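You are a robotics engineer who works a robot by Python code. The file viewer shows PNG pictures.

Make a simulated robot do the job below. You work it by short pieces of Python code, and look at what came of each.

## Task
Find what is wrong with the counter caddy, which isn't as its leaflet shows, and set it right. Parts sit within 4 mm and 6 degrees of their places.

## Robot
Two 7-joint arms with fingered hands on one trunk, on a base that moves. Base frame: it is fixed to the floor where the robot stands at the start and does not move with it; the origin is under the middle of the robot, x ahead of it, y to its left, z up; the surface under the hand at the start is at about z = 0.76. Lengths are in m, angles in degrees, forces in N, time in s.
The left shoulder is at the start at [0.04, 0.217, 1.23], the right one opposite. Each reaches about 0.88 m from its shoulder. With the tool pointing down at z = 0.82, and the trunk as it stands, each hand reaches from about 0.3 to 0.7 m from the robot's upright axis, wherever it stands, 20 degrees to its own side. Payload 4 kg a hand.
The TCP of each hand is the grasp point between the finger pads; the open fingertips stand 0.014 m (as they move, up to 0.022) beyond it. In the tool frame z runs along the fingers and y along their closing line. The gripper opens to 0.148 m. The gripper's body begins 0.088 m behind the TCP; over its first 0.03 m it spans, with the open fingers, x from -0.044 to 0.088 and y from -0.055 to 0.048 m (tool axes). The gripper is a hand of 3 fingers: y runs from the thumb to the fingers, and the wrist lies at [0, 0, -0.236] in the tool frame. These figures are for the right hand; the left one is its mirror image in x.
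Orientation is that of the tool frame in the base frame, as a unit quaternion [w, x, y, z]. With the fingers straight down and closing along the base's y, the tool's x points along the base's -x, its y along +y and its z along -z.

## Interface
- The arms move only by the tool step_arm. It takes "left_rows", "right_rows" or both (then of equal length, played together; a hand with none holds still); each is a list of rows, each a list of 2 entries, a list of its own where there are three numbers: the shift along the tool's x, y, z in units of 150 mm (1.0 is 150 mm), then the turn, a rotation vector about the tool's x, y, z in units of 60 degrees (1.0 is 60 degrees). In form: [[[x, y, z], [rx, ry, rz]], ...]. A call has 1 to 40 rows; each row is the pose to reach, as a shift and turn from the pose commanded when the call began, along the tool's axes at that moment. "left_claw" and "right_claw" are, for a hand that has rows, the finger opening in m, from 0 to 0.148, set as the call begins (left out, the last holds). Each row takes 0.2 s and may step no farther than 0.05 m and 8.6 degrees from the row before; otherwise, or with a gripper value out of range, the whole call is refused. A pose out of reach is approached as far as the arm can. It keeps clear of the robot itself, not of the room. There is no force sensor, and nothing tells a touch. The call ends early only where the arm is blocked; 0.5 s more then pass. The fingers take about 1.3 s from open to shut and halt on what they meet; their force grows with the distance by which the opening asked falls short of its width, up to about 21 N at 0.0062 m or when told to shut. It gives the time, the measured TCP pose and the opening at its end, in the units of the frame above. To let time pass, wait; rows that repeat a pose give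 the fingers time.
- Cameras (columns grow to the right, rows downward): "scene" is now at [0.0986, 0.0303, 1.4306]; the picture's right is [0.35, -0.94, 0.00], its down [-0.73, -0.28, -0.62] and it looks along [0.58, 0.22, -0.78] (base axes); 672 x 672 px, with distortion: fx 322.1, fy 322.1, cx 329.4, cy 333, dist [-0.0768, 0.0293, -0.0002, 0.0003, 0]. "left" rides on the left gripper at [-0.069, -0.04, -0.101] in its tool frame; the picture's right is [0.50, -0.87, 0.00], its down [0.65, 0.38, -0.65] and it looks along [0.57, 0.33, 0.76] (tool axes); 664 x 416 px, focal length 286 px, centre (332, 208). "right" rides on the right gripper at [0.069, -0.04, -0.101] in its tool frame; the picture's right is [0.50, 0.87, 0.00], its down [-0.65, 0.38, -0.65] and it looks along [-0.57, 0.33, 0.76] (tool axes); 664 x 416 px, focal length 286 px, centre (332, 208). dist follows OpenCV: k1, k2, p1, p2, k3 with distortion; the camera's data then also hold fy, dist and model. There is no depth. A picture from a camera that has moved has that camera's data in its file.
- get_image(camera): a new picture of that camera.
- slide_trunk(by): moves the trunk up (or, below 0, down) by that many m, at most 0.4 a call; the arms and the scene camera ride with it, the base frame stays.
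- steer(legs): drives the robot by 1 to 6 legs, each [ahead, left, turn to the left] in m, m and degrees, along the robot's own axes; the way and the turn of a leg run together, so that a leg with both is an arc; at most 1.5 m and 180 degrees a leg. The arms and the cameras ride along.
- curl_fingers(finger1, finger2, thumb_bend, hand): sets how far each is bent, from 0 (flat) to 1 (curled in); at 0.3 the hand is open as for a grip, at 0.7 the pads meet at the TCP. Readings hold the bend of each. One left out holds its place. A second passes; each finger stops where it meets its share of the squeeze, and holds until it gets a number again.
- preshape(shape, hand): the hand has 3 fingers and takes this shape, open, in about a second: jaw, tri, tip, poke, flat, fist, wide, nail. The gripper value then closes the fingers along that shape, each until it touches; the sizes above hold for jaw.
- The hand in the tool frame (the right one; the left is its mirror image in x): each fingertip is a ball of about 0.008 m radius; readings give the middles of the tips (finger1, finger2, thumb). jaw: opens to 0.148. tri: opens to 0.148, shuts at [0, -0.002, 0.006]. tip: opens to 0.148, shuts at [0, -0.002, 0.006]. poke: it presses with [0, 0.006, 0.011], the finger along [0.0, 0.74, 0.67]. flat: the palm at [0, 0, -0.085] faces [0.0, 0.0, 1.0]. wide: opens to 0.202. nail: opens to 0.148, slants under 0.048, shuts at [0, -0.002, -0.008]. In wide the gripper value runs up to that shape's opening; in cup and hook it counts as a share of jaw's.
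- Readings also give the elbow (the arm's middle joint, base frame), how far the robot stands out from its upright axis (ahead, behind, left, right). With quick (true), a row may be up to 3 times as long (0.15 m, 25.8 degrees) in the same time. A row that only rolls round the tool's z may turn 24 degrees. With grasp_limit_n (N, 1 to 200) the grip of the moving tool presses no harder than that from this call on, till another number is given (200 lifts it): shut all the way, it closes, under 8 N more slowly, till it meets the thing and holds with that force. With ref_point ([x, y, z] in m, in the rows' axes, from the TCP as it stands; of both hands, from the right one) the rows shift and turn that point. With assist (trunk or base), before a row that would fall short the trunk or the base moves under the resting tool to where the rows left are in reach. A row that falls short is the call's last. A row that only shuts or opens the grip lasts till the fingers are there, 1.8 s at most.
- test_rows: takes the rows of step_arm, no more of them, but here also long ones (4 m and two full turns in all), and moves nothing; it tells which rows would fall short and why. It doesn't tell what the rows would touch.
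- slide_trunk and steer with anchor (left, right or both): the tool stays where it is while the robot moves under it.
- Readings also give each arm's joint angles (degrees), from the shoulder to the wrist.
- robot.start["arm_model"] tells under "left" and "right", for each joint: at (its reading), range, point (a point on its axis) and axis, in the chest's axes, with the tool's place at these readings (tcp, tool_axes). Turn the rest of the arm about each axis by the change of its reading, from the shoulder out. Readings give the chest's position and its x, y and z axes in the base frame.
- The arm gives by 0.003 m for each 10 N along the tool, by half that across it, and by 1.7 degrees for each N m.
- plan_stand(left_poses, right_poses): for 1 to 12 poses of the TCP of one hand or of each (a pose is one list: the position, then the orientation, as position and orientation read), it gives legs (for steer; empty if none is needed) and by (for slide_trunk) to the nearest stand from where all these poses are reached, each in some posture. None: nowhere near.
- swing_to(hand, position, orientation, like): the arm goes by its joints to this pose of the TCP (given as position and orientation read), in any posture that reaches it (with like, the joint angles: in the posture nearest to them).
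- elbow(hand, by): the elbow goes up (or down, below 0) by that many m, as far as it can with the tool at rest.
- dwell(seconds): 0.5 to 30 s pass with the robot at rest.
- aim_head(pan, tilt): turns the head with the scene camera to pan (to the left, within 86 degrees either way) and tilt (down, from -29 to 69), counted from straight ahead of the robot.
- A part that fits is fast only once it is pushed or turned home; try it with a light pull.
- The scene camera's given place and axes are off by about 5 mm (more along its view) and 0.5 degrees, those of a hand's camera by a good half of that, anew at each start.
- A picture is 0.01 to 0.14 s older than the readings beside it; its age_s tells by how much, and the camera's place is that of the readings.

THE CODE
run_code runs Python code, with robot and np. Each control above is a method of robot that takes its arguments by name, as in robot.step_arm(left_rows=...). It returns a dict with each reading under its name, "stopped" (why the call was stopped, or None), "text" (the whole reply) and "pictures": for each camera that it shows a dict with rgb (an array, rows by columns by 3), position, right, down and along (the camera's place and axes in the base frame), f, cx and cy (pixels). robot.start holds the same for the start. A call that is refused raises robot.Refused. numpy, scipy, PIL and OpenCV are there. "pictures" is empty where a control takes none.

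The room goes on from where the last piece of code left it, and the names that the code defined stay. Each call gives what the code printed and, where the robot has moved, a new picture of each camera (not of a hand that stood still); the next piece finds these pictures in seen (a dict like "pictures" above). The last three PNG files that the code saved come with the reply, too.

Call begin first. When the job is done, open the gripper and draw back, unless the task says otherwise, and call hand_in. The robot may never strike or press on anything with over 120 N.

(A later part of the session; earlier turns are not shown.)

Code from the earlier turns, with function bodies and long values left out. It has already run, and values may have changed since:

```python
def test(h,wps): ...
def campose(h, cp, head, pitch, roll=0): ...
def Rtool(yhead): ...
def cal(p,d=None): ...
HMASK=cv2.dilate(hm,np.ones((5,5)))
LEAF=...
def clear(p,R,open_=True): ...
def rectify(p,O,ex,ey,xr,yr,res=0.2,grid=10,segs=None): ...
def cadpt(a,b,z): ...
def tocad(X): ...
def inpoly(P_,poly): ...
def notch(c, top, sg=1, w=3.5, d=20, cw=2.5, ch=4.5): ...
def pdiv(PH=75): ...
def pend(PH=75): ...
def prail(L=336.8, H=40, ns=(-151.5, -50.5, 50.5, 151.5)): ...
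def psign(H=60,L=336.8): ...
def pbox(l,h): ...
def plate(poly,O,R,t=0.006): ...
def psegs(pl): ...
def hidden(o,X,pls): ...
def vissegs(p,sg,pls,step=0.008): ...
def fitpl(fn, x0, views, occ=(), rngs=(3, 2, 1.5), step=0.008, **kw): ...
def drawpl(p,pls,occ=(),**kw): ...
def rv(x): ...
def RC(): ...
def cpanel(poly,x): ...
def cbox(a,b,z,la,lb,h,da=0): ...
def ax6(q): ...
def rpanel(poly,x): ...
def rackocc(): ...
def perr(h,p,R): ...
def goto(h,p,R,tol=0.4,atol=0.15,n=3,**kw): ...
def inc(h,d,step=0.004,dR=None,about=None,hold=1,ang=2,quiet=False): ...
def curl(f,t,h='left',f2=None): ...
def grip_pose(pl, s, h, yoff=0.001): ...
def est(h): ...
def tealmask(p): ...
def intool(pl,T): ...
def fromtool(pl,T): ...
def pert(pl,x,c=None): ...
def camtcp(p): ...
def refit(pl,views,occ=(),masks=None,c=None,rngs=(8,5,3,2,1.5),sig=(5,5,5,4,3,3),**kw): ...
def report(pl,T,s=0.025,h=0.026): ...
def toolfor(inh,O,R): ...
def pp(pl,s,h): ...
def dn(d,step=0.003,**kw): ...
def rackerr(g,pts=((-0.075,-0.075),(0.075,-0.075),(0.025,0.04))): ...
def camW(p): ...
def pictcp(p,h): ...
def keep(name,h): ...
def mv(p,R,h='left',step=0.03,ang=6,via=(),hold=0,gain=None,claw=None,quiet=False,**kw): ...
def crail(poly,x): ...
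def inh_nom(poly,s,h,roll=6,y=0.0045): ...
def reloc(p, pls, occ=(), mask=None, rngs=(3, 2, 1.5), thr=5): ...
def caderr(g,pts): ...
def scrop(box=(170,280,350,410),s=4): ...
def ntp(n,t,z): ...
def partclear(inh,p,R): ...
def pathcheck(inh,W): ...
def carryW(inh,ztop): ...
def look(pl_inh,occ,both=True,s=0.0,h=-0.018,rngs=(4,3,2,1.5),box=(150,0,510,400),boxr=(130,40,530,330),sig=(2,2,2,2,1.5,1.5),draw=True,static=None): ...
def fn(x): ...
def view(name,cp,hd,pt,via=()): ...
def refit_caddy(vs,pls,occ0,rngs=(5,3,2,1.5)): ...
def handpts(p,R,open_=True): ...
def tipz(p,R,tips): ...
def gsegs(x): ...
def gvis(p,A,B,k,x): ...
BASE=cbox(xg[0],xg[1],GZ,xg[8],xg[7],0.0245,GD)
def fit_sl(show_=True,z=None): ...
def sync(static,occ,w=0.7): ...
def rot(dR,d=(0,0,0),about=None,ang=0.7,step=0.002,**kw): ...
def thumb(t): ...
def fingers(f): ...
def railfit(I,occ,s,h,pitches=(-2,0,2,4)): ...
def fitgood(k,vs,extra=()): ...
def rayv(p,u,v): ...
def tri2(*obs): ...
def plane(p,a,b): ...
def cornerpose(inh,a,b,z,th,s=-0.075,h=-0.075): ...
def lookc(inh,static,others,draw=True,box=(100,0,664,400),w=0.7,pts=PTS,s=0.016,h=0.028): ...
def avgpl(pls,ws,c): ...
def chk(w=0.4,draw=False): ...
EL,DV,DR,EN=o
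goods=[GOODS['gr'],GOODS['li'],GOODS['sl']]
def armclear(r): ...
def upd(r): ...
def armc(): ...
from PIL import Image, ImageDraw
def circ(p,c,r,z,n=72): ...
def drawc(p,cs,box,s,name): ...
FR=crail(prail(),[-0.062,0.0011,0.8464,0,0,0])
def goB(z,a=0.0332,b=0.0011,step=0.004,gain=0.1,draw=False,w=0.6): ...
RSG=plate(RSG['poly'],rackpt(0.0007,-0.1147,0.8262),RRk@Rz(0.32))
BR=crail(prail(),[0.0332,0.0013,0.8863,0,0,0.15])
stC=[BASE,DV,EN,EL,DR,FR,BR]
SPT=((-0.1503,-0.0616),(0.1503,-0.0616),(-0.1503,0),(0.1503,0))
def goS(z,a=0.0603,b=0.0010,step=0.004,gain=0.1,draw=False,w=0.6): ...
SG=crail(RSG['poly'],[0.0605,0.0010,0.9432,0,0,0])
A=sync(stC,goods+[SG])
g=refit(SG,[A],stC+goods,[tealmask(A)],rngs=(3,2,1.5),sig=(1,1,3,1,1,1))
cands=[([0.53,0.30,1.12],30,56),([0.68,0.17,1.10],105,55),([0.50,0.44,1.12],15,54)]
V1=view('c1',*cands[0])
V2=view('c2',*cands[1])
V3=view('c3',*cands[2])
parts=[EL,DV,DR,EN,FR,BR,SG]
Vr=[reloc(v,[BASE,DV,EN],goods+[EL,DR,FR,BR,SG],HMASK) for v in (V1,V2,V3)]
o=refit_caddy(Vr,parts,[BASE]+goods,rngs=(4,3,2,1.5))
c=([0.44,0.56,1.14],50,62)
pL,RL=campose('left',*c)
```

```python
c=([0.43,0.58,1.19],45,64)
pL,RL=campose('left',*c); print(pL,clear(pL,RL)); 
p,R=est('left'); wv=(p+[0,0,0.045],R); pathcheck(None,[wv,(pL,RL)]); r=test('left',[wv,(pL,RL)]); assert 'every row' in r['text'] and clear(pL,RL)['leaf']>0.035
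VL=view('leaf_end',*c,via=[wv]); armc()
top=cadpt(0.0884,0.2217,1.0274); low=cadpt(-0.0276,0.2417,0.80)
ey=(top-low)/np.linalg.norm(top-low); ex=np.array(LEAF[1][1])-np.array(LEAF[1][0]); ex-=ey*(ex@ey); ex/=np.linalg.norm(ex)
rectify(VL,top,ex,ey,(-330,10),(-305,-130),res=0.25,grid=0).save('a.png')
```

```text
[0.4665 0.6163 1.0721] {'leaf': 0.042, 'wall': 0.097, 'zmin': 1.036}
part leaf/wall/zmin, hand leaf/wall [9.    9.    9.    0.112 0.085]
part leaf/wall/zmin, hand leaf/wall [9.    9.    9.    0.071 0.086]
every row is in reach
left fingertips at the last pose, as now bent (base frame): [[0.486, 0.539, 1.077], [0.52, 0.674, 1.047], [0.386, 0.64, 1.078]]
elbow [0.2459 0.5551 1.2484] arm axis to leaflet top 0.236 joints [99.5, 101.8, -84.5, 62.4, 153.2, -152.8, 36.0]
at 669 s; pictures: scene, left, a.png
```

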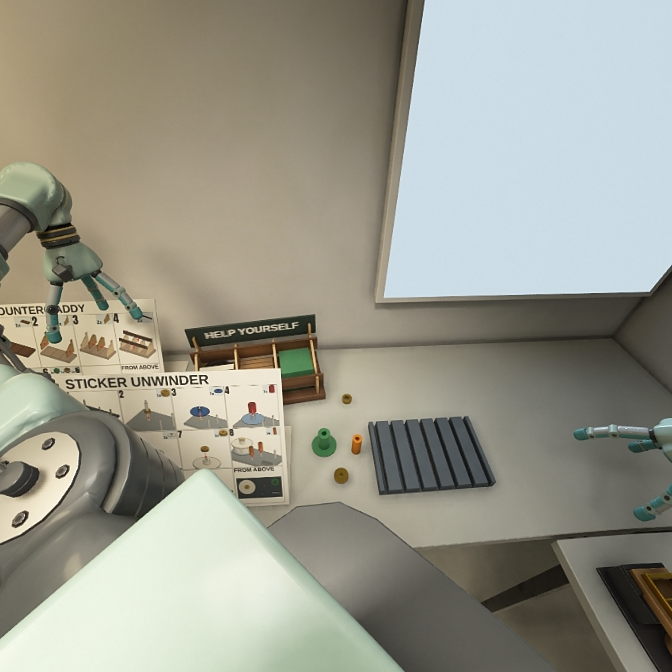

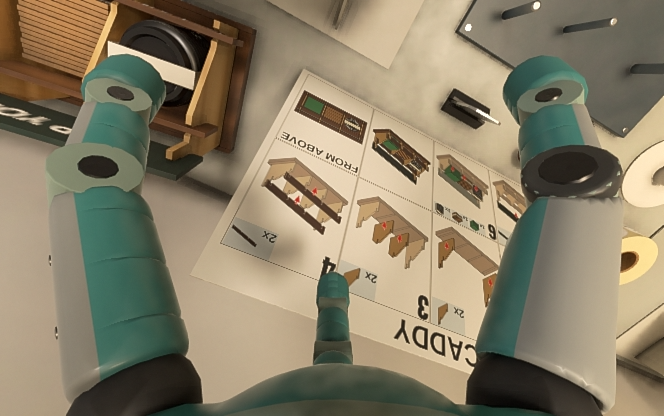

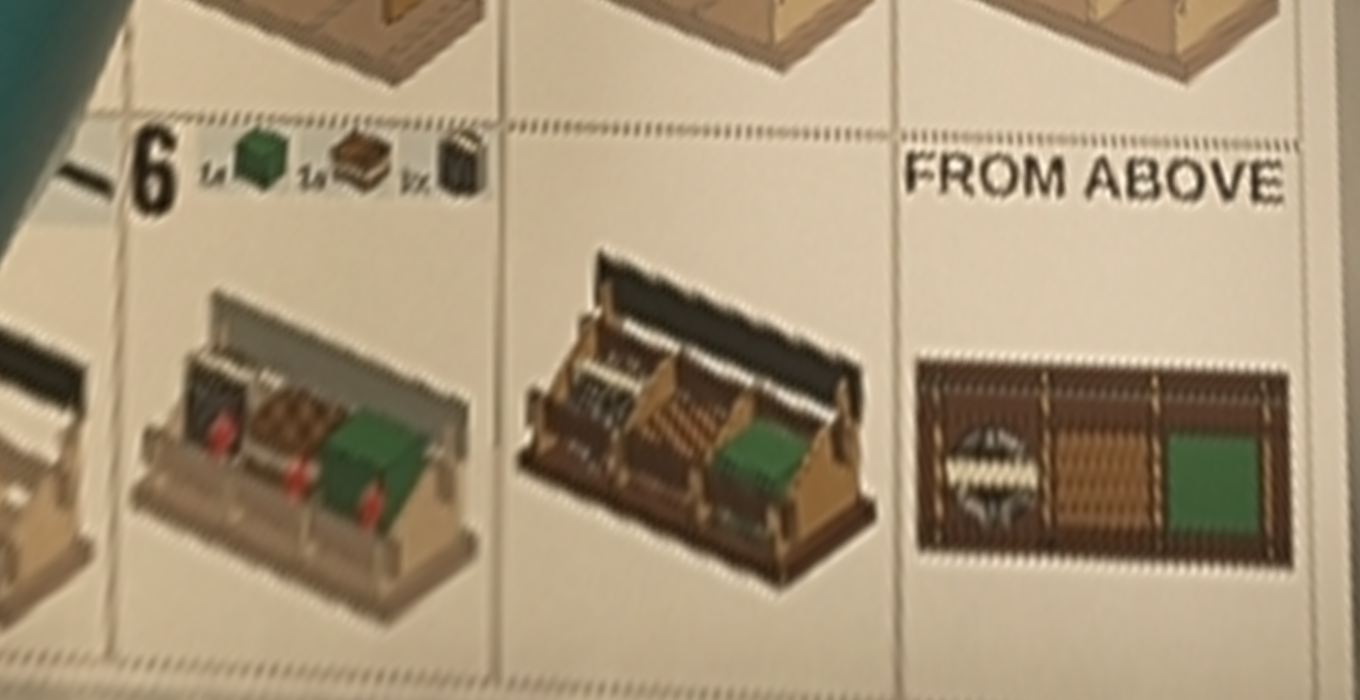

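```python
w0=(ntp(0.65,0.30,1.08),Rtool(-35)); w1=(ntp(0.63,0.0,1.07),Rtool(-45)); w2=(ntp(0.50,-0.17,1.05),Rtool(-60))
pathcheck(None,[w0,w1,w2]); r=test('left',[w0,w1,w2]); assert 'every row' in r['text']
mv(*w1,via=[w0],step=0.025,ang=4); armc()
mv(*w2,step=0.025,ang=4); armc()
r=upd(robot.dwell(seconds=3)); print(r['left_grip_width'],r['right_grip_width'])
S=robot.get_image(camera='scene')['pictures']['scene']
Image.fromarray(S['rgb']).crop((140,280,520,520)).resize((1330,840),Image.BICUBIC).save('a.png')
B=cal(keep('curr','right')); drawpl(B,[BASE]+o,[BASE]+o+goods,box=(300,200,520,360),s=5,name='b.png')
```

```text
part leaf/wall/zmin, hand leaf/wall [9.    9.    9.    0.086 0.105]
part leaf/wall/zmin, hand leaf/wall [9.    9.    9.    0.098 0.134]
part leaf/wall/zmin, hand leaf/wall [9.    9.    9.    0.097 0.176]
every row is in reach
left fingertips at the last pose, as now bent (base frame): [[0.489, -0.072, 1.042], [0.612, 0.0, 1.042], [0.489, 0.07, 1.042]]
left [0.5989 0.202  1.0712] err [2.1 0.  1.2] [0.02 0.14 0.48] tips [[-71.1, 40.9, 6.7], [71.1, 40.8, 5.9], [-0.6, -81.9, 6.1]]
elbow [0.4275 0.426  1.2707] arm axis to leaflet top 0.239 joints [96.0, 66.1, -87.7, 100.6, 134.5, -119.8, 56.1]
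left [0.5255 0.0006 1.0501] err [-2.6  1.3  0.1] [ 0.03 -0.1  -0.18] tips [[-71.1, 40.9, 6.7], [71.1, 40.8, 5.9], [-0.6, -81.9, 6.1]]
elbow [0.4928 0.2794 1.2703] arm axis to leaflet top 0.238 joints [92.9, 41.0, -87.8, 106.9, 130.6, -114.1, 68.6]
0.148 0.1478
at 679 s; pictures: scene, left, a.png, b.png
```

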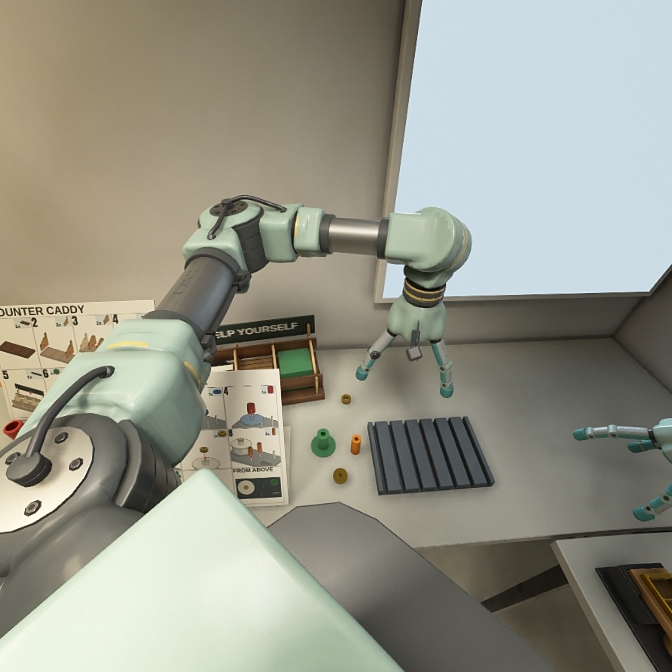

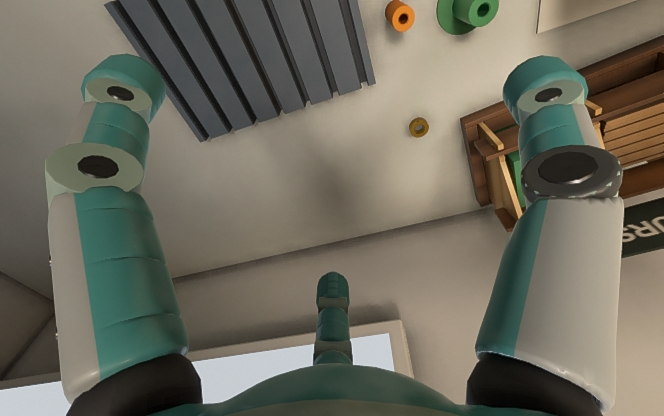

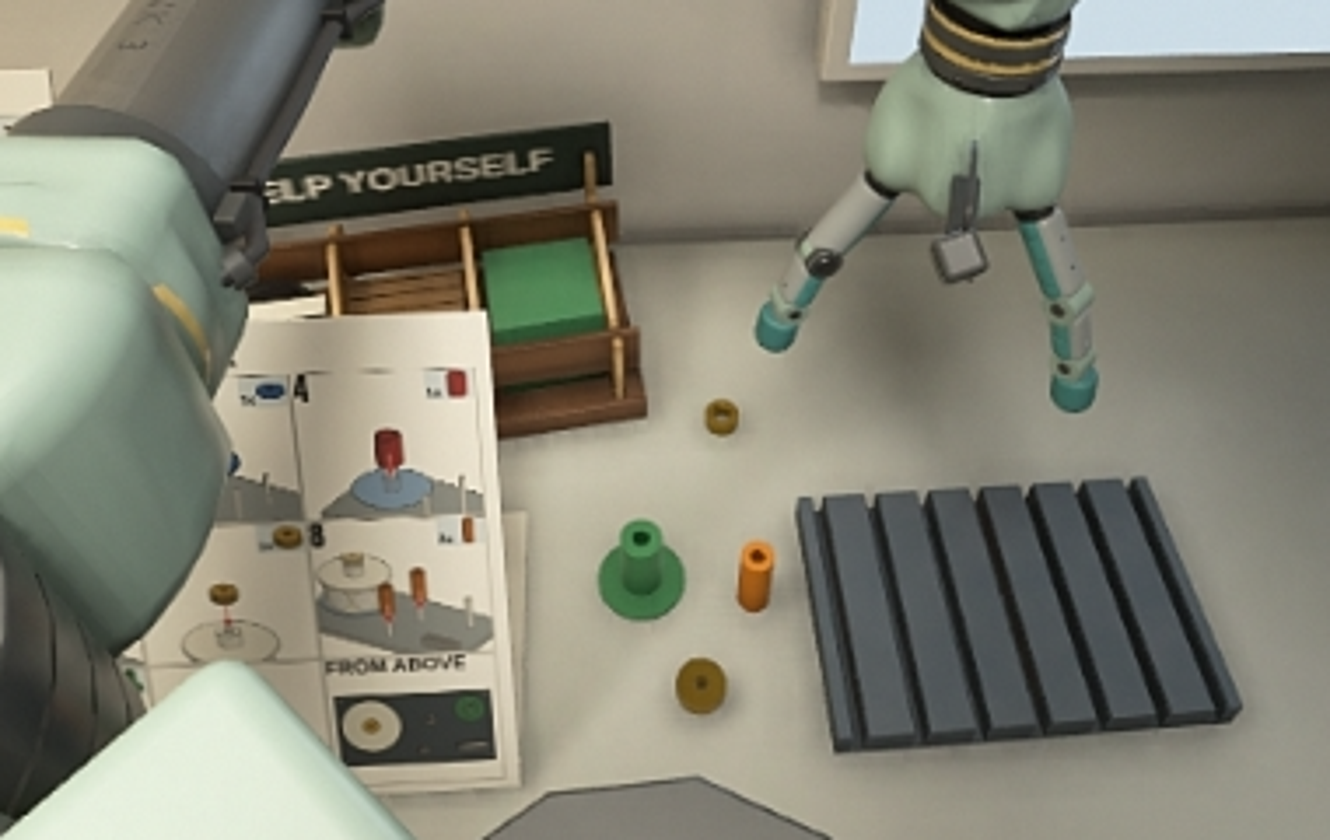

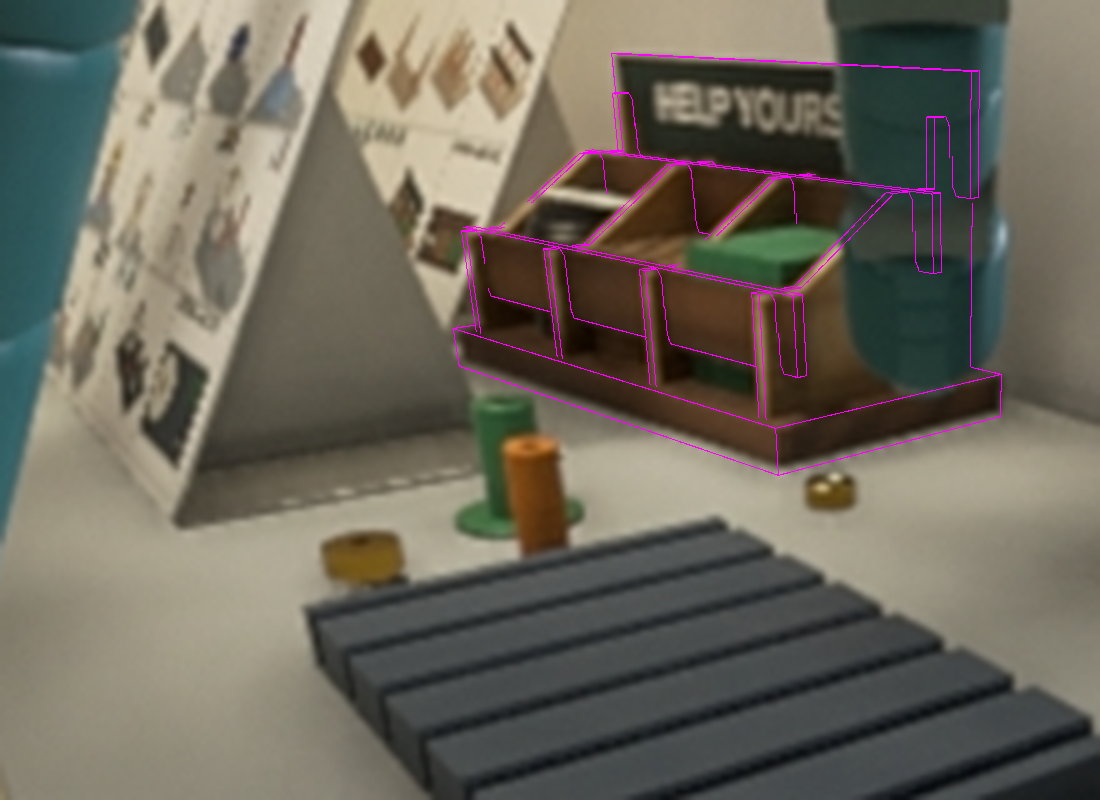

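Request:
hand_in()

```text
Handed in.
```

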